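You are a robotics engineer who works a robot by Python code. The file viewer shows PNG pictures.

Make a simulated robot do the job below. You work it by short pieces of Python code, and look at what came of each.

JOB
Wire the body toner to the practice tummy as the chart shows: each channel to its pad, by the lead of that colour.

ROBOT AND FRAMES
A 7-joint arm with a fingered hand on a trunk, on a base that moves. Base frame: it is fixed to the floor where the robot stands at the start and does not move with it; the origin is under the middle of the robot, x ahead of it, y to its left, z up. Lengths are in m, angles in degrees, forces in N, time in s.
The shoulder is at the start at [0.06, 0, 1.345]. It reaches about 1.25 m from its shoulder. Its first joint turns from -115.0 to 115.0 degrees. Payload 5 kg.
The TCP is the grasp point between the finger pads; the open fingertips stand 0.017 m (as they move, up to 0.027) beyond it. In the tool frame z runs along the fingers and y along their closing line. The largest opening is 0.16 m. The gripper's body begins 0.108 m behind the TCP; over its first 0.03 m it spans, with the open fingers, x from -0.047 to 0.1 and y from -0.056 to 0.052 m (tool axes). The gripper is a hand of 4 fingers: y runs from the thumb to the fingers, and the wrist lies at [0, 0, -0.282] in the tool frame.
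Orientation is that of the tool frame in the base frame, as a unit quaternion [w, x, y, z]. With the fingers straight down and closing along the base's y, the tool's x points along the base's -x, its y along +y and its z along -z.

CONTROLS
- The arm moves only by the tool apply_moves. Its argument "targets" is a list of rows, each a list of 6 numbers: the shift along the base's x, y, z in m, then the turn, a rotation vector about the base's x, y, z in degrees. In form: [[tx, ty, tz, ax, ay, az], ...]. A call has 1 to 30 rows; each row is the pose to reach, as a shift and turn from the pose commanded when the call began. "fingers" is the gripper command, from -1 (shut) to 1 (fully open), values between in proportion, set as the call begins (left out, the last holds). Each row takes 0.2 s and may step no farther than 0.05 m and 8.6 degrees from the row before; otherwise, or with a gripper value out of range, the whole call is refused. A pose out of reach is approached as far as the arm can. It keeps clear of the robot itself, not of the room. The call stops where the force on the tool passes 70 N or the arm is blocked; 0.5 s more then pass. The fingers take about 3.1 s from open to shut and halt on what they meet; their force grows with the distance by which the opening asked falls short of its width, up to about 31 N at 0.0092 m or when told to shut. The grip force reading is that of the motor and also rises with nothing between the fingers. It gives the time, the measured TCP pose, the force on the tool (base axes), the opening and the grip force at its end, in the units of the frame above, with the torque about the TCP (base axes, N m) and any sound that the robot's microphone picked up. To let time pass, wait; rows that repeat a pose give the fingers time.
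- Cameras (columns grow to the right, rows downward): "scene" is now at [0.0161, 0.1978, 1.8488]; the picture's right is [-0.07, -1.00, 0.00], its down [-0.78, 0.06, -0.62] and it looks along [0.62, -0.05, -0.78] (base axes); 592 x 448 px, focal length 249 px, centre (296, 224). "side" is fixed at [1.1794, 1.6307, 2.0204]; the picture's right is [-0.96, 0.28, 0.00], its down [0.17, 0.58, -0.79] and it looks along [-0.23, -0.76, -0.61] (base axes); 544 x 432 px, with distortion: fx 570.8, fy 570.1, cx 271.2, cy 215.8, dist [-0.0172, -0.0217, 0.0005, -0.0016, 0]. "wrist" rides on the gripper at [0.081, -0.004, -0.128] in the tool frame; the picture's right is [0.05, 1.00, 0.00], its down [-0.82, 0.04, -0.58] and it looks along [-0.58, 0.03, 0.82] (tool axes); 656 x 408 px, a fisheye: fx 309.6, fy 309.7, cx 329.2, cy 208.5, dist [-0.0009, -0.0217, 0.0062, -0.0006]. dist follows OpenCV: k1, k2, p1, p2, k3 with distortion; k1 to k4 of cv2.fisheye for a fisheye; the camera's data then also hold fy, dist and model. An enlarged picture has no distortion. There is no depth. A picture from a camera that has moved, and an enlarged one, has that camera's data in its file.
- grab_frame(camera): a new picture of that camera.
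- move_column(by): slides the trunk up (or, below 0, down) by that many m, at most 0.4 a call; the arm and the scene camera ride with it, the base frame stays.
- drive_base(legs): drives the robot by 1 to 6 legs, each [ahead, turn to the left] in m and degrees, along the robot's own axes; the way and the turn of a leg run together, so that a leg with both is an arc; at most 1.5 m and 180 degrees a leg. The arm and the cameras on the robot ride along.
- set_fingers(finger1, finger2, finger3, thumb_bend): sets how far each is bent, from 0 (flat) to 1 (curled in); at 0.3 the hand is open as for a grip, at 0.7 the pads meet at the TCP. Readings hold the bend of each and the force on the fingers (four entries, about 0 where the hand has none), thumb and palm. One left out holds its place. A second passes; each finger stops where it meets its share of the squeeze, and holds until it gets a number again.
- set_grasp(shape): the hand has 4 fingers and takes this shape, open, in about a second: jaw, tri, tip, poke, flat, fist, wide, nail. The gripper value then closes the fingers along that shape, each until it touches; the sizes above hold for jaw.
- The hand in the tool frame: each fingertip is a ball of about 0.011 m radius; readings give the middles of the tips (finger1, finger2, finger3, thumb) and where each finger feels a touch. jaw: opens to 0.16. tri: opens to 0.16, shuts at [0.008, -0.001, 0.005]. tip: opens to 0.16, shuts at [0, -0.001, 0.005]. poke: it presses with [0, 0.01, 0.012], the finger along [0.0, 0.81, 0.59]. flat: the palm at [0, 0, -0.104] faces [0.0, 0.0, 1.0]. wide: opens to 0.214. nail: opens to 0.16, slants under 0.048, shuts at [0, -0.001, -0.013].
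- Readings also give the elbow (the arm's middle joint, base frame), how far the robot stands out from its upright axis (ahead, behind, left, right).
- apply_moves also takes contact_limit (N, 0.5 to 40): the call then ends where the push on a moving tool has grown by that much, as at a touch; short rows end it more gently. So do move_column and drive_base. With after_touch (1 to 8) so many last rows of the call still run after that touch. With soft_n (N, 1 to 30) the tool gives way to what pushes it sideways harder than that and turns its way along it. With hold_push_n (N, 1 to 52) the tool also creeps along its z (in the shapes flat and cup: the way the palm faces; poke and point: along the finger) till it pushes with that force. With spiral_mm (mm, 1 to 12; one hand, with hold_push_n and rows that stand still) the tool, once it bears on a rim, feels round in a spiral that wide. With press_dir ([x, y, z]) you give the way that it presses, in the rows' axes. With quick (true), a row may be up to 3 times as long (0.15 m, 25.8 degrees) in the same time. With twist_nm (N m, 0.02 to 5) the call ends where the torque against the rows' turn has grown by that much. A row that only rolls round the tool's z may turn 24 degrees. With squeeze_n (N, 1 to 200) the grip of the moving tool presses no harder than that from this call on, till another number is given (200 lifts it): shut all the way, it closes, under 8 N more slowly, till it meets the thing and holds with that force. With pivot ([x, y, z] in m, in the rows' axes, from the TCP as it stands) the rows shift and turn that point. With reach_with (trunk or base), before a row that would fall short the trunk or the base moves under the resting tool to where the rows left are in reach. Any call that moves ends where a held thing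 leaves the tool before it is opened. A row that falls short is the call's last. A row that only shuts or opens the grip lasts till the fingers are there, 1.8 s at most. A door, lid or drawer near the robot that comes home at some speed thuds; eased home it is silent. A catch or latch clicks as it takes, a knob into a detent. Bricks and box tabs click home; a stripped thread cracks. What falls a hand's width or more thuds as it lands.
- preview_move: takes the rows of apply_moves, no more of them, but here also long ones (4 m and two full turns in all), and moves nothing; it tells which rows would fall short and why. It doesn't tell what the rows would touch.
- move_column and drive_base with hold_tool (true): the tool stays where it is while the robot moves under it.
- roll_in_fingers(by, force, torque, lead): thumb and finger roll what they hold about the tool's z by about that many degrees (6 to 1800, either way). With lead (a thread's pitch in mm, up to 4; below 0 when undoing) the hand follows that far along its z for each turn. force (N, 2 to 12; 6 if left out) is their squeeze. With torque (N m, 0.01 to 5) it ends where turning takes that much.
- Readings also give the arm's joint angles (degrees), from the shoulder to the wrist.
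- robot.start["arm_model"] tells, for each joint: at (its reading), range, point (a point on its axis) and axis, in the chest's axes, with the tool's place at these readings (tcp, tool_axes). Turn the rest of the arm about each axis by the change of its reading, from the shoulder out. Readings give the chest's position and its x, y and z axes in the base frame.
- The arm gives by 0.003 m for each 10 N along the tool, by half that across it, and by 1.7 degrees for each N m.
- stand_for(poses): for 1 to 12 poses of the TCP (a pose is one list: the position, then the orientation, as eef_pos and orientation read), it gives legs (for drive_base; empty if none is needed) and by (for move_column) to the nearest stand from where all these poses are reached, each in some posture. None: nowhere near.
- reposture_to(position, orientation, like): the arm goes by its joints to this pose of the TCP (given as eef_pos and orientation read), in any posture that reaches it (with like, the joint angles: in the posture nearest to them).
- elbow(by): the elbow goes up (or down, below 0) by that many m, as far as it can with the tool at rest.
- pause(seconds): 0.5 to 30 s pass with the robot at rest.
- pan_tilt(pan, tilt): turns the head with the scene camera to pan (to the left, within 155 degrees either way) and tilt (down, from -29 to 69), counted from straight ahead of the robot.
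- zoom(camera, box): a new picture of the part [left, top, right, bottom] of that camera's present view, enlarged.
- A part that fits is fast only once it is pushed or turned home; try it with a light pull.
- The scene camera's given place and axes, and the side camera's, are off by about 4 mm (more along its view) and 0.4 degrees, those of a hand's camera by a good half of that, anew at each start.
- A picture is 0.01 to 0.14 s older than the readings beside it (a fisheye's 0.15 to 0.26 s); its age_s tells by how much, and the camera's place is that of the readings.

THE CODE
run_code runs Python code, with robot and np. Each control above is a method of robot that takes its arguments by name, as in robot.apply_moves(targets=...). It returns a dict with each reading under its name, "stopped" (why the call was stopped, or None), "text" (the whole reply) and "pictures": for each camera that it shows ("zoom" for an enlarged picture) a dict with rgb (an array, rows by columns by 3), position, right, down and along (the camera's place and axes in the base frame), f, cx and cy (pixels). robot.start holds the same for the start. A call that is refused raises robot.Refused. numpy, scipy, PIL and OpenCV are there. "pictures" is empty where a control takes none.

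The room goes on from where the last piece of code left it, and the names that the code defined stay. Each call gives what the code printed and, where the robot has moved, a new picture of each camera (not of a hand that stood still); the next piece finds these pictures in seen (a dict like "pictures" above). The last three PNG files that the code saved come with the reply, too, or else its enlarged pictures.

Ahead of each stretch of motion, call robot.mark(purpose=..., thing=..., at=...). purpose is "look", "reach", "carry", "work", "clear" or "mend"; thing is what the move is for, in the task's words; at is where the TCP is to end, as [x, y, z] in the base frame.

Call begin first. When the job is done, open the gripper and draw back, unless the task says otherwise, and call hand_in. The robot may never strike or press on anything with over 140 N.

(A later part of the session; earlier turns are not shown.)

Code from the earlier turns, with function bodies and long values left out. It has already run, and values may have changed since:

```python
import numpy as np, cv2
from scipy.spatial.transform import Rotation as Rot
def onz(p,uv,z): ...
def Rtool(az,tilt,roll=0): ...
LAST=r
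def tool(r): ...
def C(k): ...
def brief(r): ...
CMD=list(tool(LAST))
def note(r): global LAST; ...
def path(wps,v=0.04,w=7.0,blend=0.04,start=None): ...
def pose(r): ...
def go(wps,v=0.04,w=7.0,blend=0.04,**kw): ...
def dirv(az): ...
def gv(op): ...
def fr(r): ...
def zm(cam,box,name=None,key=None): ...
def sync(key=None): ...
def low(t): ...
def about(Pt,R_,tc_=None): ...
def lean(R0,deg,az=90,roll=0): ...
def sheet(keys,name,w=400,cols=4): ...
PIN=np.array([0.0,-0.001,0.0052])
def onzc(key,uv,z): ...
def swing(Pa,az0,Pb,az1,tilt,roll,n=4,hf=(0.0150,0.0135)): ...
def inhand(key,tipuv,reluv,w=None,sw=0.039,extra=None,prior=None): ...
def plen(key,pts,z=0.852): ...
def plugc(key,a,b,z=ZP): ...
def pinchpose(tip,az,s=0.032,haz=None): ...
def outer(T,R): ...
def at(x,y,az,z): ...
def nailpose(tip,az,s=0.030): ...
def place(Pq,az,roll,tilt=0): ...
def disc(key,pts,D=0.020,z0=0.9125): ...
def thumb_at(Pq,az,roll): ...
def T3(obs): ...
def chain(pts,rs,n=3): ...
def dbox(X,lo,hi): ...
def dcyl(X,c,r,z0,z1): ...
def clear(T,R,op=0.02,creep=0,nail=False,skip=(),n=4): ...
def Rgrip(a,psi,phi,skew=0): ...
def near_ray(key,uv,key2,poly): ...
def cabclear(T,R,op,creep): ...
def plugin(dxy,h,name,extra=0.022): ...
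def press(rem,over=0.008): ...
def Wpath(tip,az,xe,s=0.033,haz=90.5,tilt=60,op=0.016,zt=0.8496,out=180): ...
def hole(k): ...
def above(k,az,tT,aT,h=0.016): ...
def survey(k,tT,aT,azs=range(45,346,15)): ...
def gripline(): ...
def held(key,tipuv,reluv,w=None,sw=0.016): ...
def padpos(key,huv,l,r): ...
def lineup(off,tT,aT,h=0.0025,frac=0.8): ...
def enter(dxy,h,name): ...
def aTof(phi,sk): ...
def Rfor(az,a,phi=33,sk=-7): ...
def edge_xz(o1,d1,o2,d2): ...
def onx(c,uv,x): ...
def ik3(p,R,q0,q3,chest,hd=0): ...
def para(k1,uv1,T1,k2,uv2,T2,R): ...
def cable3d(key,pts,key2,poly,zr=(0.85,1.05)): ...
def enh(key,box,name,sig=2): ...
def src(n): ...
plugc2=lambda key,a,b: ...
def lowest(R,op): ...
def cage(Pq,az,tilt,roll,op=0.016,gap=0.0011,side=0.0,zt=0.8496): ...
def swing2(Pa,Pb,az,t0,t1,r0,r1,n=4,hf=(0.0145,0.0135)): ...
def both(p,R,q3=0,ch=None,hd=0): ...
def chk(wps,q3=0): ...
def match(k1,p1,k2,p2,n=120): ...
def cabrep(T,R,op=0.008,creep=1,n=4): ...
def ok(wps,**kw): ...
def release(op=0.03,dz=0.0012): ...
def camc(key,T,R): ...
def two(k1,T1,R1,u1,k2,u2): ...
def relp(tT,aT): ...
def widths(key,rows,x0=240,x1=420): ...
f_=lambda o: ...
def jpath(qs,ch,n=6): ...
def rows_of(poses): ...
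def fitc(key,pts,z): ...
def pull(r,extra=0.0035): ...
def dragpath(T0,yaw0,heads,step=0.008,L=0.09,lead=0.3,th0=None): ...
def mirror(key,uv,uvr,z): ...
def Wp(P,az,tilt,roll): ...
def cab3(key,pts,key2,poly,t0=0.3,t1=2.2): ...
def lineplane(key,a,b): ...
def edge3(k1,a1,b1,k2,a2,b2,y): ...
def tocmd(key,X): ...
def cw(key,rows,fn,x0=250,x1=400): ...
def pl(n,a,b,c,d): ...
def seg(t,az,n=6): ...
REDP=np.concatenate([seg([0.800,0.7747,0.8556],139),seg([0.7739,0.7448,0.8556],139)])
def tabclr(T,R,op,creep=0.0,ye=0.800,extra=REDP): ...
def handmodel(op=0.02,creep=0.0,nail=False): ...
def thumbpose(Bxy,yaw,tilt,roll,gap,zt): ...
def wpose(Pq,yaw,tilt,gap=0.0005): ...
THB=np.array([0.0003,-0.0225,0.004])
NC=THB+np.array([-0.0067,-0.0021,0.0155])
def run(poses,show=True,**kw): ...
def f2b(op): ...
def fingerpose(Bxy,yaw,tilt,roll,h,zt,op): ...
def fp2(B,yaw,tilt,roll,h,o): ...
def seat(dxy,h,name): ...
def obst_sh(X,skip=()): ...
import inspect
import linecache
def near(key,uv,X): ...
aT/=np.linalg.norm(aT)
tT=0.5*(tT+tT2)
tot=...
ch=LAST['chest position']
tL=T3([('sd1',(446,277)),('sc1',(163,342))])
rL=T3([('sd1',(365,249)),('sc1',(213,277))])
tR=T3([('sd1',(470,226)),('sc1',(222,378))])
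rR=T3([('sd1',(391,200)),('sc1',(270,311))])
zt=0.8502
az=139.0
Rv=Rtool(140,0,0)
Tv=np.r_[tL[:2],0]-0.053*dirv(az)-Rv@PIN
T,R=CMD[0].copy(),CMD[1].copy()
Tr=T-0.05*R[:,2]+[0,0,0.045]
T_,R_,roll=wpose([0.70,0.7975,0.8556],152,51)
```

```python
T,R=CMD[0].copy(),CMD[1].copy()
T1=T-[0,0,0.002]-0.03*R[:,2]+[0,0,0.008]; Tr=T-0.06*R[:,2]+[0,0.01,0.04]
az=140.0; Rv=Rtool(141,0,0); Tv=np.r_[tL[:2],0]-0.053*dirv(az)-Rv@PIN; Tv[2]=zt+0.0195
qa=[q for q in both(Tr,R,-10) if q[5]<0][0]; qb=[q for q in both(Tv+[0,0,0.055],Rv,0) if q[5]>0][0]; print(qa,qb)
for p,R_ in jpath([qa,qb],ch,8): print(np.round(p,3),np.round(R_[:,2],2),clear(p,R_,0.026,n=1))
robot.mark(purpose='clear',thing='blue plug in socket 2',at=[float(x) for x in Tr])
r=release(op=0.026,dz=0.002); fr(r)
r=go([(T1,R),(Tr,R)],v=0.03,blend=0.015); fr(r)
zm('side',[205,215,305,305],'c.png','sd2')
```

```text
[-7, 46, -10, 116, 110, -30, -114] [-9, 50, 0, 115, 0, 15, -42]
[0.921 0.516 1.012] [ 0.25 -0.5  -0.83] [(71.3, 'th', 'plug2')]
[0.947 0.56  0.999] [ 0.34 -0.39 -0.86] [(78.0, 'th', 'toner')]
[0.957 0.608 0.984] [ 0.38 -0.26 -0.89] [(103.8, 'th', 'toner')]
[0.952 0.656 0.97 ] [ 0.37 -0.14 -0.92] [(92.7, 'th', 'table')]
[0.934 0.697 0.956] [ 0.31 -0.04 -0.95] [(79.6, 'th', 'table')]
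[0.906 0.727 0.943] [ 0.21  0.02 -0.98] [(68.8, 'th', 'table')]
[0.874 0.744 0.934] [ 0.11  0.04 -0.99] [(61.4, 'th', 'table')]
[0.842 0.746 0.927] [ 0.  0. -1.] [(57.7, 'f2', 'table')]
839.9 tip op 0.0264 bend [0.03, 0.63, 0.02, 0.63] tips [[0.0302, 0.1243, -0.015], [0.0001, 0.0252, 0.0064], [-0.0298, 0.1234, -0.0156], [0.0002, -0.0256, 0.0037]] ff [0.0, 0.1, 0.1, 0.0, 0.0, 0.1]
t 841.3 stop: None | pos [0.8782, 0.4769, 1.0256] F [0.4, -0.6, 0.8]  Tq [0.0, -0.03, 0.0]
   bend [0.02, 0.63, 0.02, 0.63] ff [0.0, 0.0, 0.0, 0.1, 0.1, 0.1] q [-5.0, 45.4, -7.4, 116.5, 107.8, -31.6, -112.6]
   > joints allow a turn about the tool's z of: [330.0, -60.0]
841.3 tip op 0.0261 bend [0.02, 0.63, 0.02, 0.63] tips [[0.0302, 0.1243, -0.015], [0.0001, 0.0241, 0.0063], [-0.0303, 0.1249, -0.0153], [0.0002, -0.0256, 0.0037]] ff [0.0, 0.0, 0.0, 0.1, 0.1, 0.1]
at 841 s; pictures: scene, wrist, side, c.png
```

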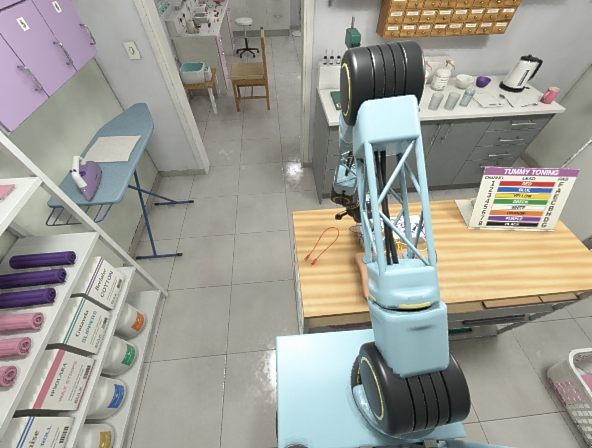

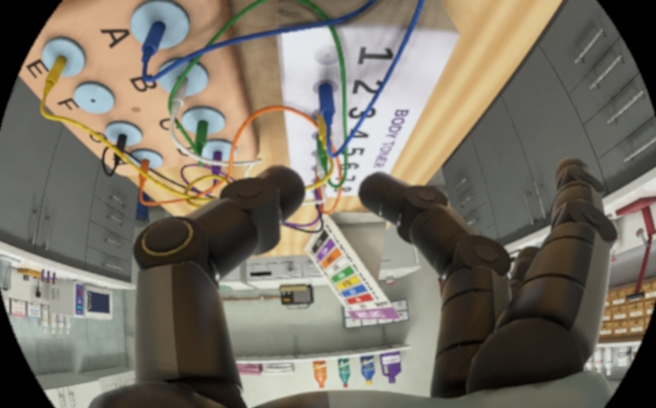

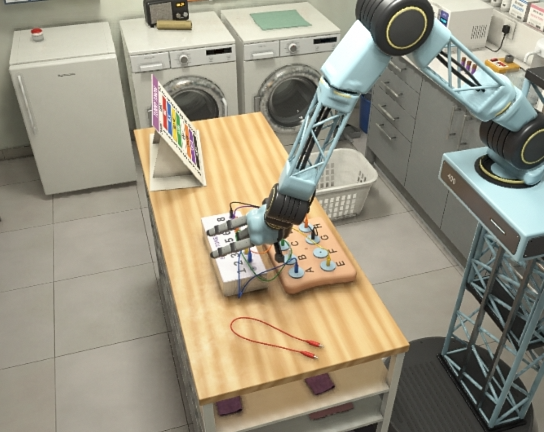

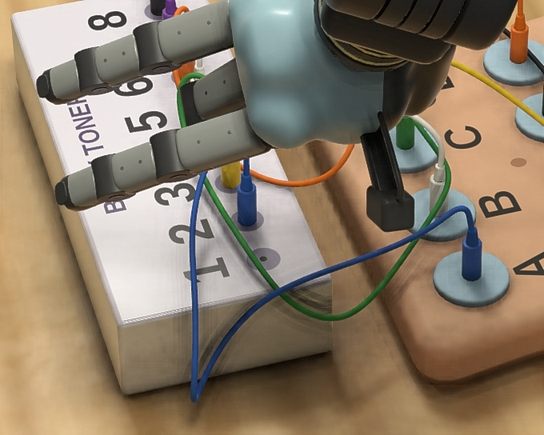

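```python
Ph=Tv+[0,0,0.055]
robot.mark(purpose='reach',thing='red plug',at=[float(x) for x in Tv])
qq=Rot.from_matrix(Rv).as_quat()
r=note(robot.reposture_to(position=[float(x) for x in Ph],orientation=[float(qq[3]),float(qq[0]),float(qq[1]),float(qq[2])],like=[float(x) for x in qb])); brief(r)
Tm,Rm=pose(r); print(Tm-Ph,np.degrees(Rot.from_matrix(Rm@Rv.T).magnitude()))
CMD[:]=[Ph.copy(),Rv.copy()] if np.linalg.norm(Tm-Ph)<0.006 else [Tm,Rm]
if not r['stopped']:
    r=run([(Tv+[0,0,h],Rv) for h in (0.047,0.034,0.022,0.015,0.012)],fingers=gv(0.011)); fr(r)
    zm('wrist',[240,60,420,260],'a.png','w1'); zm('side',[275,325,335,375],'b.png','sd2')
```

```text
t 846.0 stop: None | pos [0.8422, 0.7408, 0.9232] F [0.0, 0.4, -0.5]  Tq [0.0, 0.03, 0.0]
   bend [0.02, 0.63, 0.02, 0.64] ff [0.0, 0.1, 0.1, 0.0, 0.0, 0.0] q [-8.8, 50.3, 0.1, 115.0, -0.3, 14.4, -42.4]
[ 0.001  -0.0001 -0.0015] 0.19087174587432107
t 847.3 stop: None | pos [0.8422, 0.7413, 0.882] F [-0.9, -1.1, 0.7]  Tq [-0.01, 0.02, -0.01]
   bend [0.02, 0.68, 0.01, 0.67] ff [0.0, 0.0, 0.1, 0.0, 0.0, 0.1] q [-8.8, 55.1, 0.2, 113.1, -0.5, 11.8, -42.2]
   > joints allow a turn about the tool's z of: [280.0, -190.0]
847.3 tip op 0.0119 bend [0.02, 0.68, 0.01, 0.67] tips [[0.0299, 0.1231, -0.0129], [0.0003, 0.0146, 0.0061], [-0.0301, 0.1239, -0.0137], [0.0, -0.0174, 0.0042]] ff [0.0, 0.0, 0.1, 0.0, 0.0, 0.1]
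at 847 s; pictures: scene, wrist, side, a.png, b.png
```

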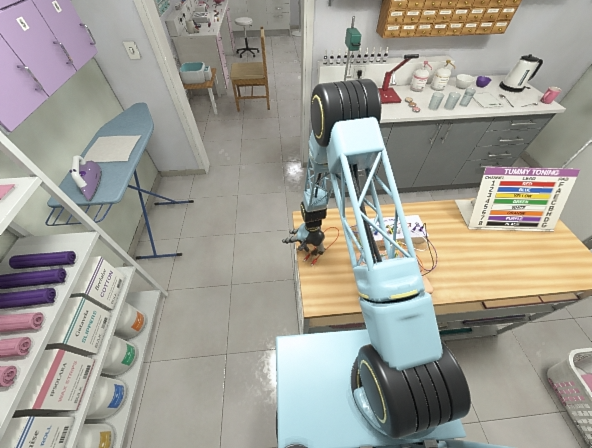

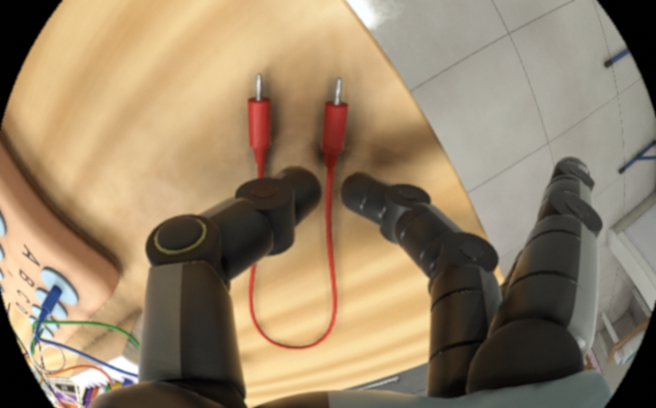

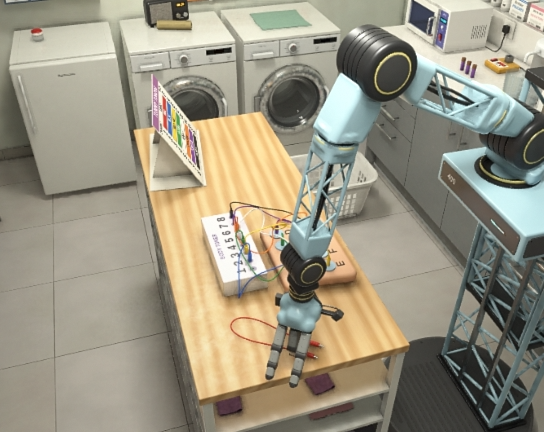

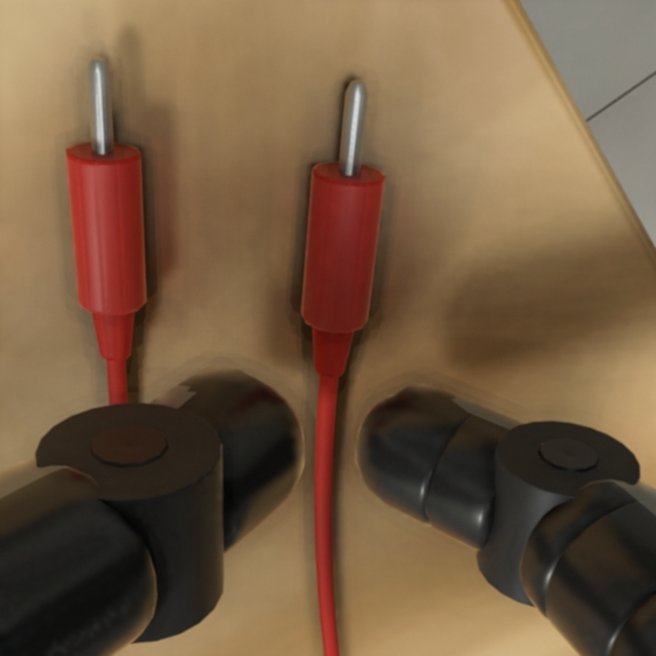

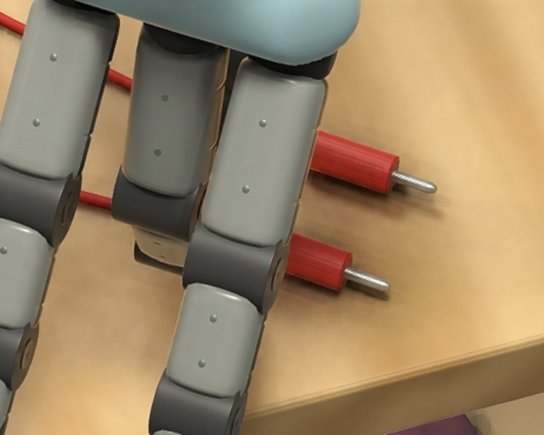

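```python
T,R=CMD[0].copy(),CMD[1].copy()
t3=T3([('w1',(357,79)),('sd2',(389,289))]); tc=tocmd('w1',t3); print(tc)
t,az=plugc('w1',(357,79),(329,374),tc[2]); zt2=tc[2]-0.006
t2,az2=plugc('w1',(98,58),(117,357),tc[2])
for uv in ((510,0),(585,135),(655,262)): print(onzc('w1',uv,zt2))
Tv=t-0.053*dirv(az)-Rv@np.array([0,-0.001,0.005]); Tv[2]=zt2+0.0195; print(Tv-T)
assert np.linalg.norm((Tv-T)[:2])<0.005 and abs(zt2-0.851)<0.004
r=run([(Tv+[0,0,h],Rv) for h in (0.008,0.005,0.003,0.0015,0.0,-0.0015,-0.003)],contact_limit=1.5); fr(r); print(CMD[0]-Tv)
if r['stopped']:
    r=note(robot.set_fingers(finger1=0.01,finger2=0.71,finger3=0.01,thumb_bend=0.695)); brief(r); fr(r)
zm('wrist',[240,60,420,260],'a.png','w1')
```

```text
[0.8005 0.7762 0.8571] [0.0002 0.0002]
[0.8005 0.7752 0.8567]
tip [0.8004 0.7753 0.8567] az 139.2 len 0.0511
tip [0.7747 0.7451 0.8567] az 139.8 len 0.0505
[0.806  0.8001 0.8507]
[0.8307 0.8003 0.8507]
[0.8577 0.8005 0.8507]
[-0.0001  0.0006 -0.0115]
t 849.5 stop: stopped in row 7: the force on the tool changed by as much as was asked; the commanded pose now lies on the row's line, as far along as the tool got | pos [0.8413, 0.7422, 0.8689] F [-0.4, 0.3, 2.4]  Tq [-0.01, 0.06, 0.01]
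   bend [0.02, 0.68, 0.01, 0.67] ff [0.0, 0.0, 0.1, 0.0, 1.8, 0.0] q [-8.9, 56.6, 0.1, 112.3, -0.6, 11.0, -42.0]
   > touch: [-, -, -, [0.0014, -0.0203, 0.0183]]
   > joints allow a turn about the tool's z of: [280.0, -190.0]
   > stopped in row 7: the force on the tool changed by as much as was asked; the commanded pose now lies on the row's line, as far along as the tool got
849.5 tip op 0.0114 bend [0.02, 0.68, 0.01, 0.67] tips [[0.0299, 0.1231, -0.0129], [0.0002, 0.0164, 0.0063], [-0.0301, 0.1239, -0.0137], [0.0, -0.0174, 0.0042]] ff [0.0, 0.0, 0.1, 0.0, 1.8, 0.0]
[ 0.0002  0.0008 -0.0013]
t 850.7 stop: None | pos [0.8413, 0.742, 0.8685] F [0.4, 0.5, 0.3] [-0.36, -0.31, 2.07] Tq [-0.01, -0.03, 0.01]
   bend [0.0, 0.72, 0.01, 0.66] ff [0.0, 0.4, 0.0, 0.1, 0.0, 0.0] q [-8.9, 56.6, 0.1, 112.3, -0.6, 11.0, -42.0]
   > touch: [-, [0.0048, 0.0002, 0.0112], -, -]
850.7 fingers op 0.1321 bend [0.0, 0.72, 0.01, 0.66] tips [[0.0298, 0.1263, -0.0161], [0.0003, 0.0057, 0.004], [-0.0301, 0.1239, -0.0137], [0.0004, -0.0169, 0.0029]] ff [0.0, 0.4, 0.0, 0.1, 0.0, 0.0]
at 851 s; pictures: scene, wrist, side, a.png
```

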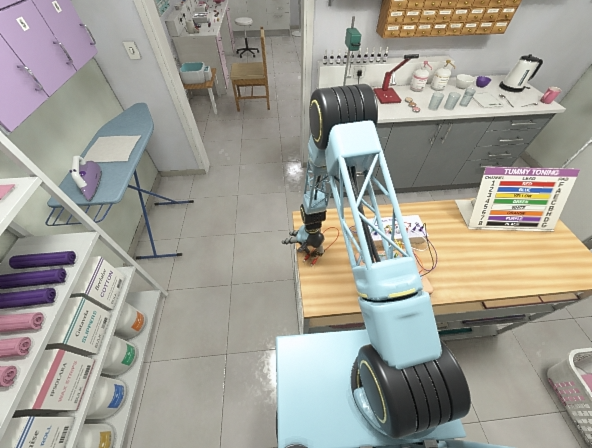

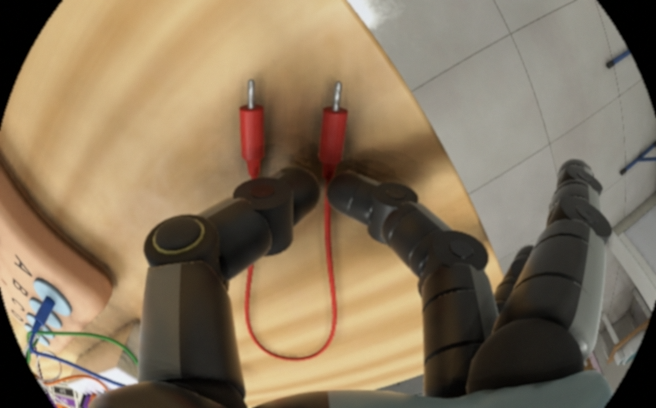

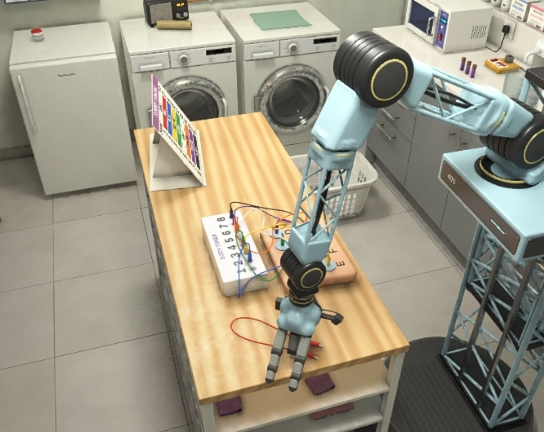

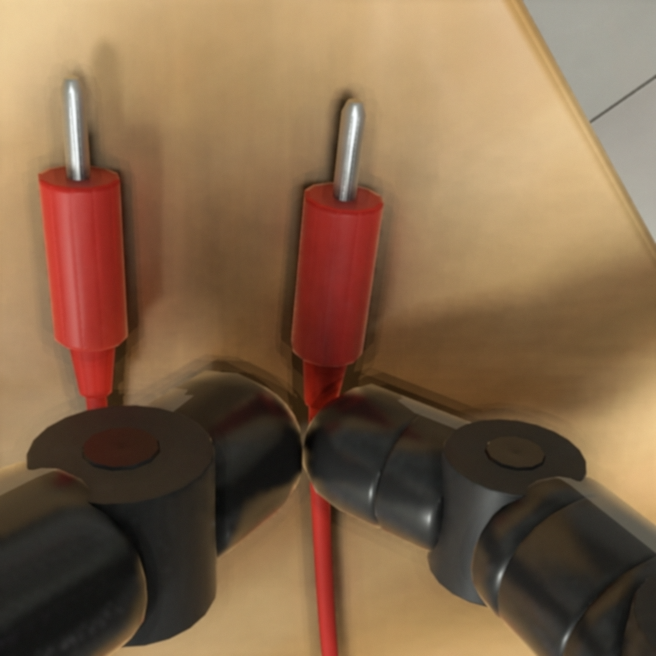

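```python
T,R=CMD[0].copy(),CMD[1].copy(); zt=0.8500
VC=np.array([0,-0.0067,0.004]); N0=T+R@VC; print(N0)
RT=np.array([np.r_[t2[:2],0.8556]-s*dirv(az2) for s in np.linspace(0.014,0.04,6)])
DP=dragpath(N0,141,[(0,140),(0.043,141),(0.02,173),(0.072,174)],th0=139.2,step=0.009,L=0.17)
ps=[(p-R_@VC+[0,0,0.0003],R_) for p,R_,_,_ in DP]
for (p,R_),d in zip(ps,DP): print(np.round(d[0],4),'%.0f %.0f'%d[2:],{k:float(v) for k,v in tabclr(p,R_,0.004,ye=0.8,extra=RT).items()})
Ve,the=DP[-1][0],DP[-1][3]; P34=Ve+0.015*dirv(the); print(P34)
for yaw in (152,156):
    T_,R_,roll=wpose([P34[0]+0.004,0.7985,0.8556],yaw,51); print(yaw,roll,{k:float(v) for k,v in tabclr(T_,R_,0.011,0.1,ye=0.800,extra=RT).items()})
good=robot.preview_move(targets=rows_of(ps))['text'].split('\n')[0]; print(good)
if good.startswith('every') and 0.784<P34[1]<0.790:
    robot.mark(purpose='work',thing='red plug: slide it to the table edge to get a grip',at=[float(x) for x in ps[-1][0]])
    r=run(ps,contact_limit=5); fr(r)
    zm('wrist',[240,40,420,240],'a.png','w1'); zm('side',[290,315,390,385],'b.png','sd2')
```

```text
[0.8371 0.737  0.8649]
[0.8306 0.7424 0.8649] 140 139 {'f2': 0.1, 'th': 0.3, 'th*': 9.5}
[0.8241 0.7478 0.8649] 140 139 {'f2': 0.1, 'th': 0.3, 'th*': 9.1}
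[0.8176 0.7532 0.8649] 140 139 {'f2': 0.1, 'th': 0.3, 'th*': 9.1}
[0.8111 0.7585 0.8649] 140 139 {'f2': 0.1, 'th': 0.3, 'th*': 8.9}
[0.8045 0.7638 0.8649] 140 139 {'f2': 0.1, 'th': 0.3, 'th*': 9.0}
[0.7975 0.7685 0.8649] 142 140 {'f2': 0.1, 'th': 0.3, 'th*': 10.3}
[0.7896 0.7714 0.8649] 145 141 {'f2': 0.1, 'th': 0.3, 'th*': 12.0}
[0.7812 0.7724 0.8649] 148 142 {'f2': 0.1, 'th': 0.3, 'th*': 14.1}
[0.7728 0.7734 0.8649] 151 144 {'f2': 0.1, 'th': 0.3}
[0.7645 0.7744 0.8649] 154 145 {'f2': 0.1, 'th': 0.3}
[0.7561 0.7754 0.8649] 155 147 {'f2': 0.1, 'th': 0.3}
[0.7477 0.7764 0.8649] 156 148 {'f2': 0.1, 'th': 0.3}
[0.7393 0.7773 0.8649] 156 149 {'f2': 0.1, 'th': 0.3}
[0.7309 0.7782 0.8649] 157 150 {'f2': 0.1, 'th': 0.3}
[0.7225 0.7791 0.8649] 158 151 {'f2': 0.1, 'th': 0.3}
[0.7141 0.78   0.8649] 159 152 {'f2': 0.1, 'th': 0.3}
[0.7008 0.787  0.8649]
152 24.528610447858917 {'f2': 1.4, 'th': 1.2, 'f3': 8.0}
156 24.528610447858917 {'f2': 1.9, 'th': 1.2, 'f3': 14.2}
every row is in reach
t 857.2 stop: stopped in row 16: the force on the tool changed by as much as was asked; the commanded pose now lies on the row's line, as far along as the tool got | pos [0.7287, 0.7841, 0.8702] F [0.8, -1.3, 4.6]  Tq [-0.1, 0.04, 0.0]
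   bend [0.0, 0.7, 0.01, 0.7] ff [0.1, 0.0, 0.0, 0.1, 4.2, 0.1] q [-16.6, 54.3, -0.3, 126.3, -6.7, -0.6, -45.6]
   > touch: [-, -, -, [0.0016, -0.0174, 0.0199]]
   > joints allow a turn about the tool's z of: [320.0, -210.0]
   > stopped in row 16: the force on the tool changed by as much as was asked; the commanded pose now lies on the row's line, as far along as the tool got
857.2 fingers op 0.1304 bend [0.0, 0.7, 0.01, 0.7] tips [[0.0298, 0.1263, -0.0161], [0.0002, 0.0121, 0.0059], [-0.0301, 0.1256, -0.0149], [-0.0001, -0.0145, 0.0052]] ff [0.1, 0.0, 0.0, 0.1, 4.2, 0.1]
at 857 s; pictures: scene, wrist, side, a.png, b.png
```

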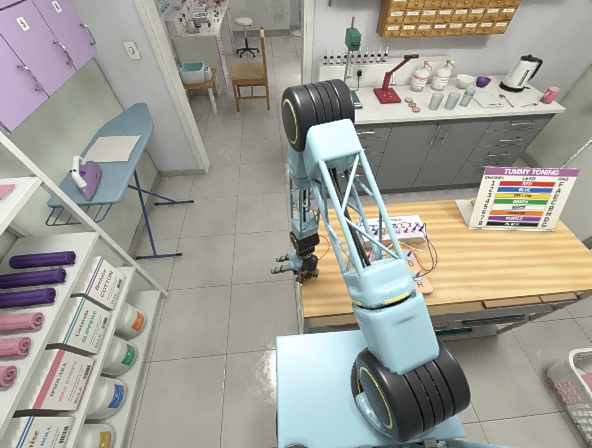

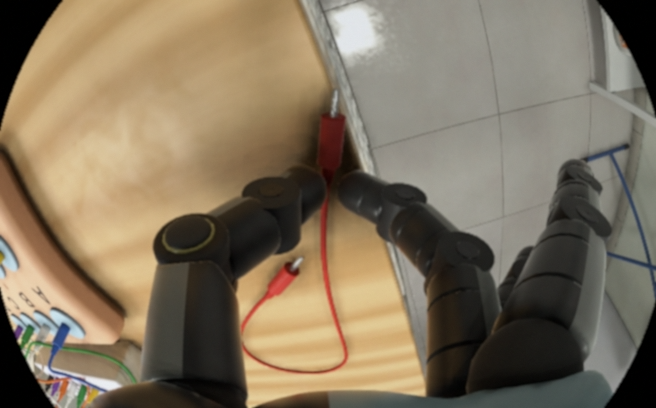

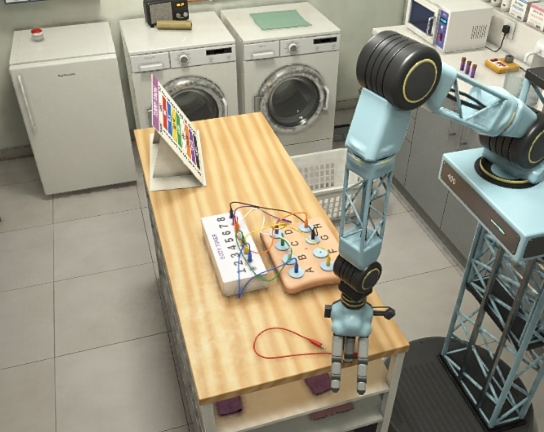

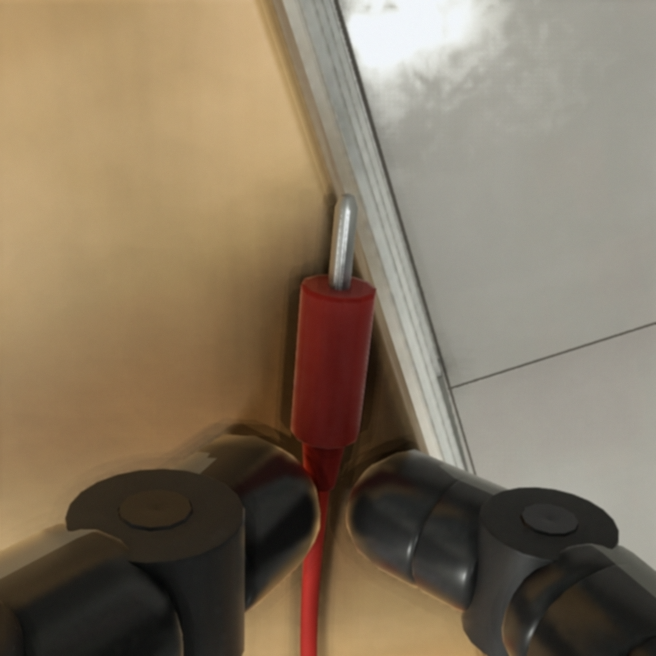

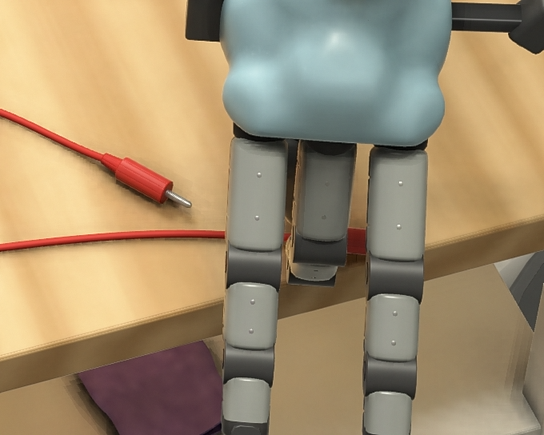

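```python
T,R=CMD[0].copy(),CMD[1].copy(); Tm,Rm=tool(LAST); print(T,Tm)
thz=(Tm+Rm@np.array([0.0016,-0.0174,0.0199]))[2]; print('nail z',thz)
for z in (0.855,0.8565,0.858): t,az=plugc('w1',(347,195),(320,488),z)
zt=0.8508
t,az=plugc('w1',(347,195),(320,488),zt+0.006); print('s34',t-0.034*dirv(az))
for uv in ((272,0),(335,195),(425,450)): print(onzc('w1',uv,zt))
t2=onz(C('sd2'),(191,206),0.8556); r2=onz(C('sd2'),(102,158),0.8556); az2=np.degrees(np.arctan2(*(t2-r2)[1::-1])); print(t2,az2)
RT=np.array([t2-s*dirv(az2) for s in np.linspace(0.014,0.04,6)])
nrm=dirv(az-90)[:2]; P37=t[:2]-0.037*dirv(az)[:2]
hov=thumbpose(P37-0.0190*nrm,az+4,53,4,0.008,zt)
wps=[(T+[0,0,0.004],R),(T+[0,0,0.012],R),hov]
ps=path(wps,v=0.008,w=6,blend=0.003)
for p,R_ in ps: print(np.round(p,3),{k:float(v) for k,v in tabclr(p-[0,0,zt-0.8496],R_,0.018,ye=0.8,extra=RT).items()},both(p,R_,0)[0])
print(robot.preview_move(targets=rows_of(ps))['text'])
```

```text
[0.7287 0.7841 0.8702] [0.7287 0.7841 0.8702]
nail z 0.850357614119294
tip [0.6822 0.8022 0.855 ] az 156.4 len 0.0518
tip [0.6819 0.8023 0.8565] az 156.4 len 0.0512
tip [0.6815 0.8024 0.858 ] az 156.4 len 0.0507
tip [0.6818 0.8023 0.8568] az 156.4 len 0.0511
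s34 [0.713  0.7887 0.8568]
[0.6552 0.8001 0.8508]
[0.6826 0.8002 0.8508]
[0.7306 0.8018 0.8508]
[0.7723 0.749  0.8556] 127.66591258430114
[0.729 0.784 0.873] {'f2': 3.5, 'th': 3.4} [-16, 54, 0, 126, 78, 0, -131]
[0.729 0.784 0.88 ] {'f2': 9.6, 'th': 9.7} [-16, 53, 0, 126, -26, 1, -27]
[0.728 0.785 0.882] {'f2': 11.5, 'th': 11.3} [-15, 53, 0, 124, 18, 6, -71]
[0.727 0.785 0.881] {'f2': 10.8, 'th': 10.1} [-13, 54, 0, 121, 19, 14, -74]
[0.726 0.786 0.88 ] {'f2': 10.4, 'th': 9.1} [-12, 56, 0, 117, 19, 23, -76]
[0.725 0.787 0.879] {'f2': 10.1, 'th': 8.4} [-10, 58, 0, 113, 19, 30, -77]
[0.724 0.787 0.878] {'f2': 10.1, 'th': 7.9} [-9, 60, 0, 109, 19, 38, -77]
[0.722 0.788 0.877] {'f2': 10.2, 'th': 7.5} [-8, 62, 0, 105, 19, 46, -77]
[0.721 0.789 0.876] {'f2': 10.1, 'th': 7.4} [-7, 65, 0, 101, 19, 53, -78]
[0.72  0.789 0.875] {'f2': 9.9, 'th': 7.5} [-7, 68, 0, 96, 19, 60, -78]
[0.719 0.79  0.874] {'f2': 9.8, 'th': 7.7} [-6, 71, 0, 93, 19, 66, -78]
[0.719 0.79  0.874] {'f2': 9.8, 'th': 7.8} [-6, 72, 0, 91, 19, 69, -78]
every row is in reach
fingertips at the last pose, as now bent (base frame): [[0.756, 0.913, 0.897], [0.717, 0.803, 0.868], [0.788, 0.897, 0.848], [0.709, 0.778, 0.87]]
at 857 s; pictures: scene, wrist, side
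```

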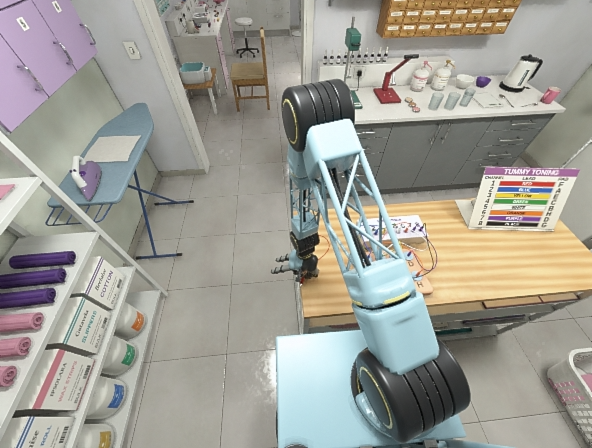

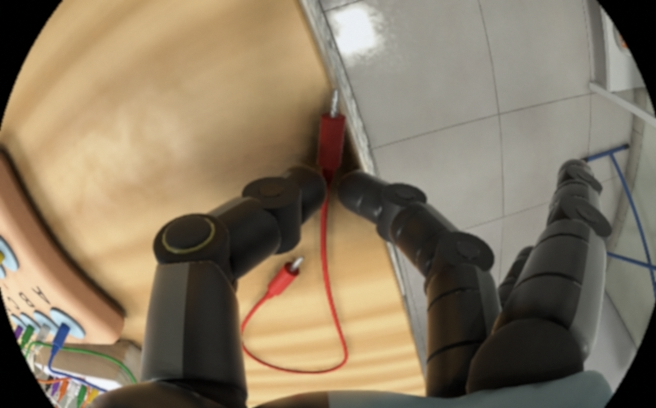

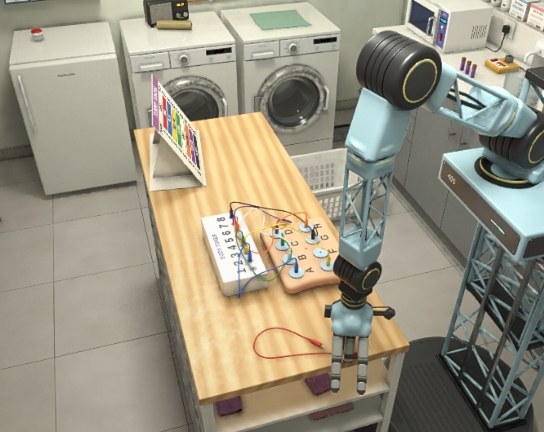

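```python
hov=thumbpose(P37-0.0195*nrm,az+4,53,4,0.0075,zt)
wps=[(T+[0,0,0.004],R),(T+[0,0,0.010],Rtool(159,6,0)),hov]
ps=path(wps,v=0.008,w=6,blend=0.003)
print(min(min(tabclr(p-[0,0,zt-0.8496],R_,0.018,ye=0.8,extra=RT).values()) for p,R_ in ps))
if ok(wps):
    robot.mark(purpose='reach',thing='red plug',at=[float(x) for x in hov[0]-[0,0,0.007]])
    r=run([(T+[0,0,0.0009],R)]+ps,fingers=gv(0.018),squeeze_n=200); fr(r)
    zm('wrist',[240,60,420,260],'a.png','w1'); zm('side',[315,320,395,385],'b.png','sd2'); zm('scene',[280,245,340,305],'c.png','sc4')
```

```text
3.2
every row is in reach
t 860.5 stop: None | pos [0.7168, 0.7898, 0.873] F [-0.1, -0.2, 0.8]  Tq [0.02, 0.01, 0.04]
   bend [0.01, 0.65, 0.02, 0.66] ff [0.0, 0.0, 0.1, 0.0, 0.0, 0.0] q [9.2, 74.6, 20.5, 91.5, -2.1, 66.4, -60.8]
   > joints allow a turn about the tool's z of: [280.0, -150.0]
860.5 tip op 0.0174 bend [0.01, 0.65, 0.02, 0.66] tips [[0.0303, 0.1249, -0.0152], [-0.0006, 0.0198, 0.0061], [-0.03, 0.1237, -0.0138], [0.0006, -0.0214, 0.0044]] ff [0.0, 0.0, 0.1, 0.0, 0.0, 0.0]
at 861 s; pictures: scene, wrist, side, a.png, b.png, c.png
```

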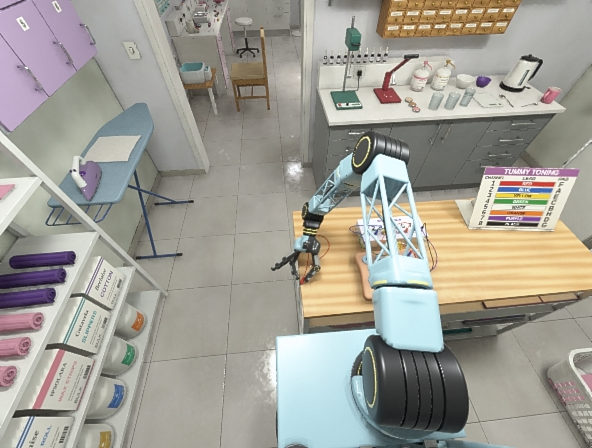

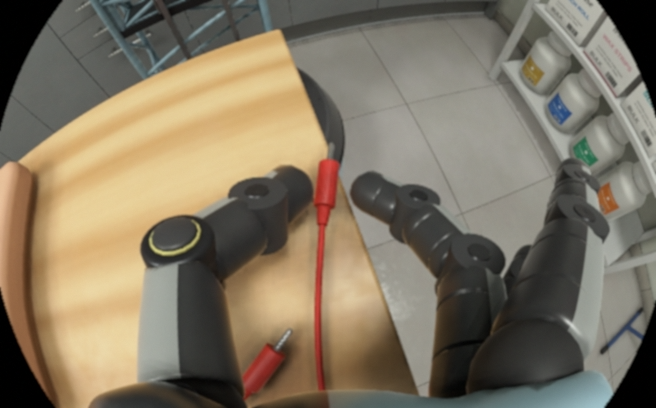

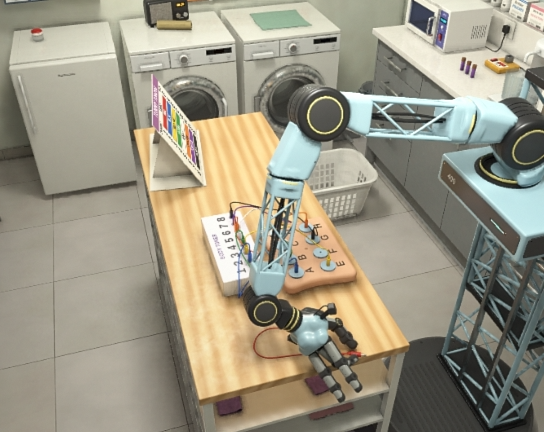

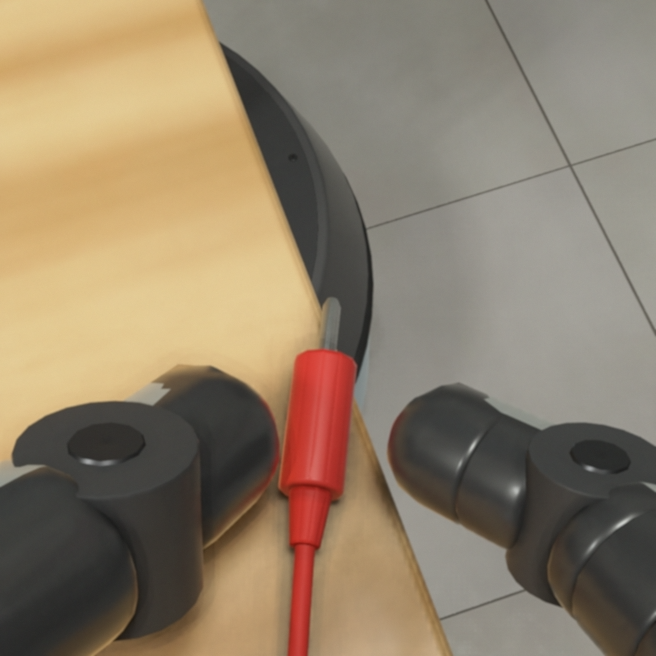

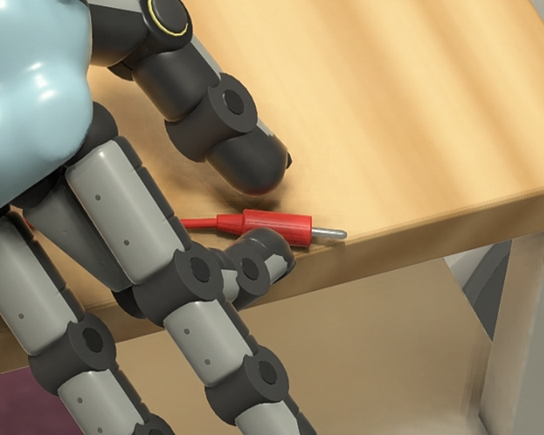

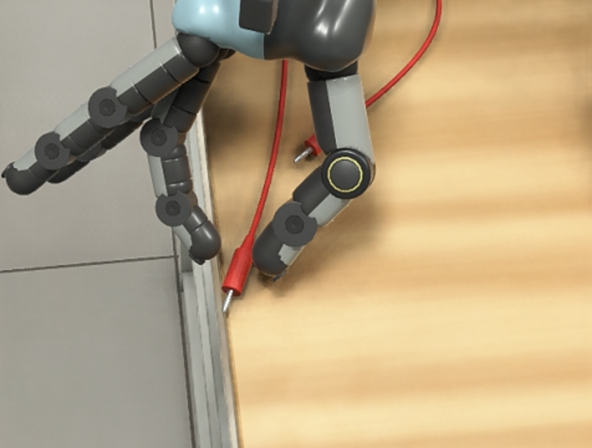

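```python
T,R=CMD[0].copy(),CMD[1].copy()
t3=T3([('w1',(333,297)),('sd2',(347,235))]); tc=tocmd('w1',t3); print(tc)
r3=T3([('w1',(305,546)),('sd2',(217,224))]); print(tocmd('w1',r3))
for z in (0.8545,0.8562,0.858): t,az=plugc('w1',(333,297),(305,546),z)
for z in (0.849,0.851): print([onzc('w1',uv,z) for uv in ((205,0),(318,295),(385,485),(452,655))])
B=T+R@THB; print('thumb',B,'s',(t-B)@dirv(az),'lat',(B-t)@dirv(az-90))
Tm,Rm=tool(LAST); print(Tm-T,np.degrees(Rot.from_matrix(Rm@R.T).as_rotvec()))
```

```text
[0.6802 0.8025 0.8581] [0.0006 0.0006]
[0.6821 0.8017 0.8576]
[0.7252 0.782  0.8559] [0.0004 0.0004]
[0.7272 0.7816 0.8556]
tip [0.6796 0.8022 0.8545] az 156.4 len 0.0512
tip [0.6806 0.8019 0.8562] az 156.4 len 0.0507
tip [0.6816 0.8016 0.858 ] az 156.4 len 0.0501
[array([0.5931, 0.7988, 0.849 ]), array([0.6751, 0.8003, 0.849 ]), array([0.7184, 0.8   , 0.849 ]), array([0.7528, 0.801 , 0.849 ])]
[array([0.5952, 0.7986, 0.851 ]), array([0.6763, 0.8   , 0.851 ]), array([0.719 , 0.7997, 0.851 ]), array([0.753 , 0.8007, 0.851 ])]
thumb [0.7079 0.7696 0.8728] s 0.03695450921748045 lat -0.018761020758897438
[-0.0019 -0.     -0.0004] [ 0.0362  0.4103 -0.3216]
at 861 s; pictures: none, as the robot has not moved
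```

```python
zt=0.8505; t=np.array([0.6812,0.8017,0.8565]); az=156.4
nrm=dirv(az-90)[:2]; P37=t[:2]-0.0368*dirv(az)[:2]
B1=P37-0.0183*nrm; B2=P37-0.0162*nrm+0.0108*nrm
w=[thumbpose(B1,160,52.5,7,0.003,zt),thumbpose(B1+0.002*nrm,160,52,12,0.0007,zt),thumbpose(0.5*(B1+B2)+0.001*nrm,160,51.5,19,0.0006,zt),thumbpose(B2,160,51,25,0.0006,zt)]
ps=path(w,v=0.004,w=3.5,blend=0.001)
cl=[]
for p,R_ in ps:
    d=tabclr(p-[0,0,zt-0.8496],R_,0.018,ye=0.8002,extra=RT); cl.append(min(d.values())); print(np.round(p,4),{k:float(v) for k,v in d.items()})
if min(cl)>-0.3 and ok(w):
    robot.mark(purpose='reach',thing='red plug',at=[float(x) for x in w[-1][0]])
    r=run(ps,contact_limit=3.0); fr(r)
    zm('wrist',[260,90,400,250],'a.png','w1'); zm('side',[325,325,385,380],'b.png','sd2'); zm('scene',[280,255,330,305],'c.png','sc4')
```

```text
[0.7186 0.7899 0.872 ] {'f2': 7.8, 'th': 6.5}
[0.7185 0.7901 0.8691] {'f2': 5.1, 'th': 4.2}
[0.7187 0.7908 0.8658] {'f2': 2.3, 'th': 2.0}
[0.7192 0.792  0.863 ] {'f2': 0.9, 'th': 0.6}
[0.7201 0.7939 0.8613] {'f2': 1.5, 'th': 0.3}
[0.721  0.796  0.8598] {'f2': 2.9, 'th': 0.2}
[0.7219 0.7982 0.8582] {'f2': 4.6, 'th': 0.2}
[0.7228 0.8    0.857 ] {'f2': 6.0, 'th': 0.1}
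[0.7232 0.801  0.8563] {'f2': 6.6, 'th': 0.1}
every row is in reach
t 862.1 stop: stopped in row 5: the force on the tool changed by as much as was asked; the commanded pose now lies on the row's line, as far along as the tool got | pos [0.7185, 0.7912, 0.8631] F [0.2, -0.3, 0.4]  Tq [-0.02, 0.03, -0.01]
   bend [0.01, 0.65, 0.02, 0.66] ff [0.1, 0.0, 0.0, 0.1, 0.9, 0.2] q [5.7, 75.3, 18.2, 89.6, -2.3, 67.8, -55.8]
   > touch: [-, -, -, [-0.0084, -0.0251, 0.0193]]
   > joints allow a turn about the tool's z of: [280.0, -150.0]
   > stopped in row 5: the force on the tool changed by as much as was asked; the commanded pose now lies on the row's line, as far along as the tool got
862.1 tip op 0.0173 bend [0.01, 0.65, 0.02, 0.66] tips [[0.0303, 0.1249, -0.0152], [-0.0006, 0.0198, 0.0061], [-0.03, 0.1237, -0.0138], [-0.0001, -0.0226, 0.0052]] ff [0.1, 0.0, 0.0, 0.1, 0.9, 0.2]
at 862 s; pictures: scene, wrist, side, a.png, b.png, c.png
```

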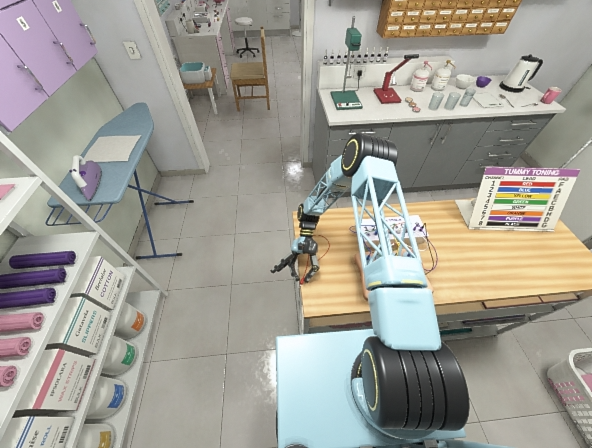

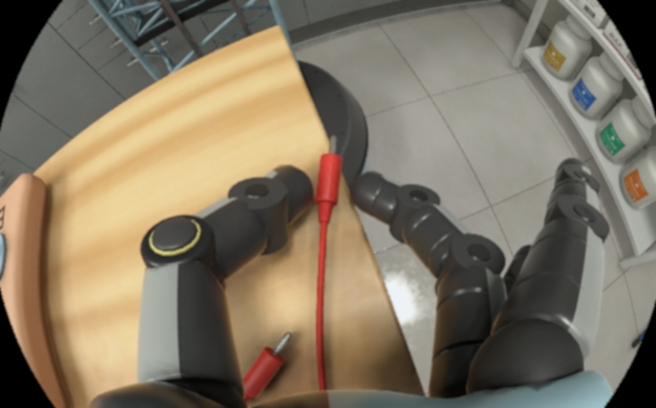

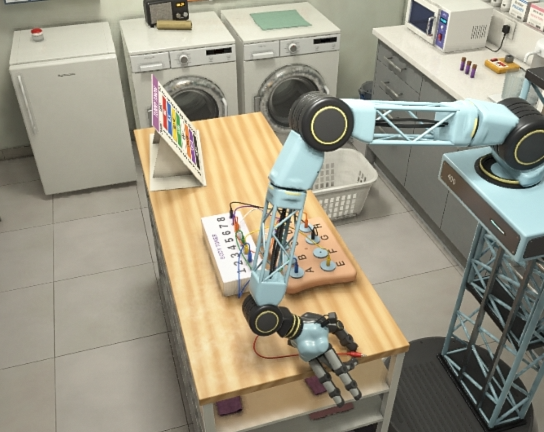

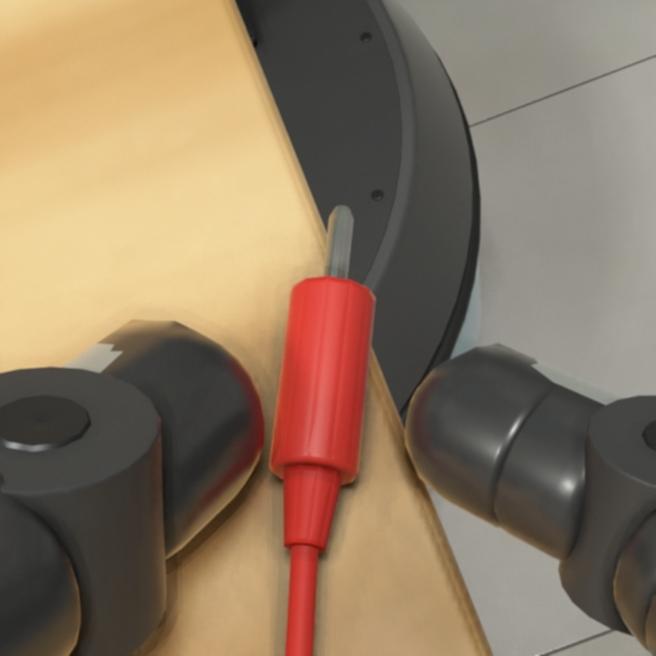

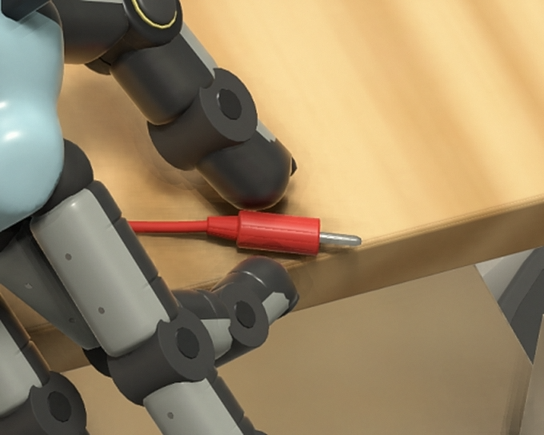

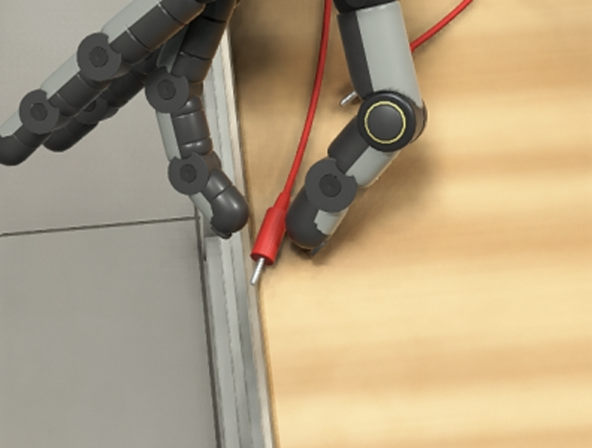

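```python
T,R=CMD[0].copy(),CMD[1].copy()
zn=(T+R@np.array([-0.0084,-0.0251,0.0193]))[2]; B=T+R@THB; dep=max(-(R@(NC-THB))[2],0.0117); print('nail z',zn,'model table z',B[2]-dep,B, np.degrees(np.arcsin(-R[2,1])))
zt=B[2]-dep+0.0001
t,az=plugc('w1',(341,206),(305,546),0.8565); print('thumb s',(t-B)@dirv(az),'lat',(B-t)@dirv(az-90),'s34',t-0.034*dirv(az))
print([onzc('w1',uv,0.8508) for uv in ((233,0),(325,235),(420,480),(493,655))])
nrm=dirv(az-90)[:2]; P37=t[:2]-0.0368*dirv(az)[:2]
need=(0.7980-(t-0.034*dirv(az))[1])/nrm[1]; print(need)
B2=P37-0.0162*nrm+need*nrm
w=[thumbpose(0.55*B[:2]+0.45*B2,160,51.5,18.5,0.0007,zt),thumbpose(B2,160,51,25,0.0007,zt)]
ps=path(w,v=0.004,w=3.5,blend=0.001)
for p,R_ in ps: print(np.round(p,4),{k:float(v) for k,v in tabclr(p-[0,0,zt-0.8496],R_,0.018,ye=0.8002,extra=RT).items()})
if 0.006<need<0.012 and abs(zt-0.851)<0.002:
    r=run(ps,contact_limit=4); fr(r)
    zm('wrist',[260,90,400,250],'a.png','w1'); zm('side',[325,325,385,380],'b.png','sd2'); zm('scene',[280,255,330,305],'c.png','sc4')
```

```text
nail z 0.8495161429735307 model table z 0.8508680987907382 [0.7076 0.7712 0.865 ] 10.37617502042394
tip [0.6826 0.8033 0.8565] az 156.1 len 0.0499
thumb s 0.035897847986701016 lat -0.019246172468955342 s34 [0.7137 0.7896 0.8565]
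[array([0.6371, 0.7995, 0.8508]), array([0.6827, 0.8   , 0.8508]), array([0.7232, 0.8004, 0.8508]), array([0.7488, 0.8012, 0.8508])]
0.009229332302469298
[0.7189 0.7919 0.8626] {'f2': 0.5, 'th': -0.3}
[0.7197 0.7934 0.8616] {'f2': 1.1, 'th': -0.1}
[0.7206 0.7952 0.8604] {'f2': 2.2, 'th': 0.2}
[0.722  0.7977 0.8589] {'f2': 4.1, 'th': 0.3}
[0.7232 0.7999 0.8576] {'f2': 5.8, 'th': 0.2}
[0.7238 0.801  0.8569] {'f2': 6.7, 'th': 0.2}
t 863.7 stop: None | pos [0.7216, 0.8012, 0.8576] F [0.2, -0.3, -0.2]  Tq [-0.02, -0.02, -0.02]
   bend [0.01, 0.65, 0.02, 0.66] ff [0.1, 0.0, 0.0, 0.0, 0.1, 0.0] q [-2.3, 76.8, 13.7, 84.5, -2.6, 73.5, -44.2]
   > joints allow a turn about the tool's z of: [260.0, -160.0]
863.7 tip op 0.0173 bend [0.01, 0.65, 0.02, 0.66] tips [[0.0303, 0.1249, -0.0152], [-0.0006, 0.0198, 0.0061], [-0.03, 0.1237, -0.0138], [-0.0001, -0.0226, 0.0052]] ff [0.1, 0.0, 0.0, 0.0, 0.1, 0.0]
at 864 s; pictures: scene, wrist, side, a.png, b.png, c.png
```

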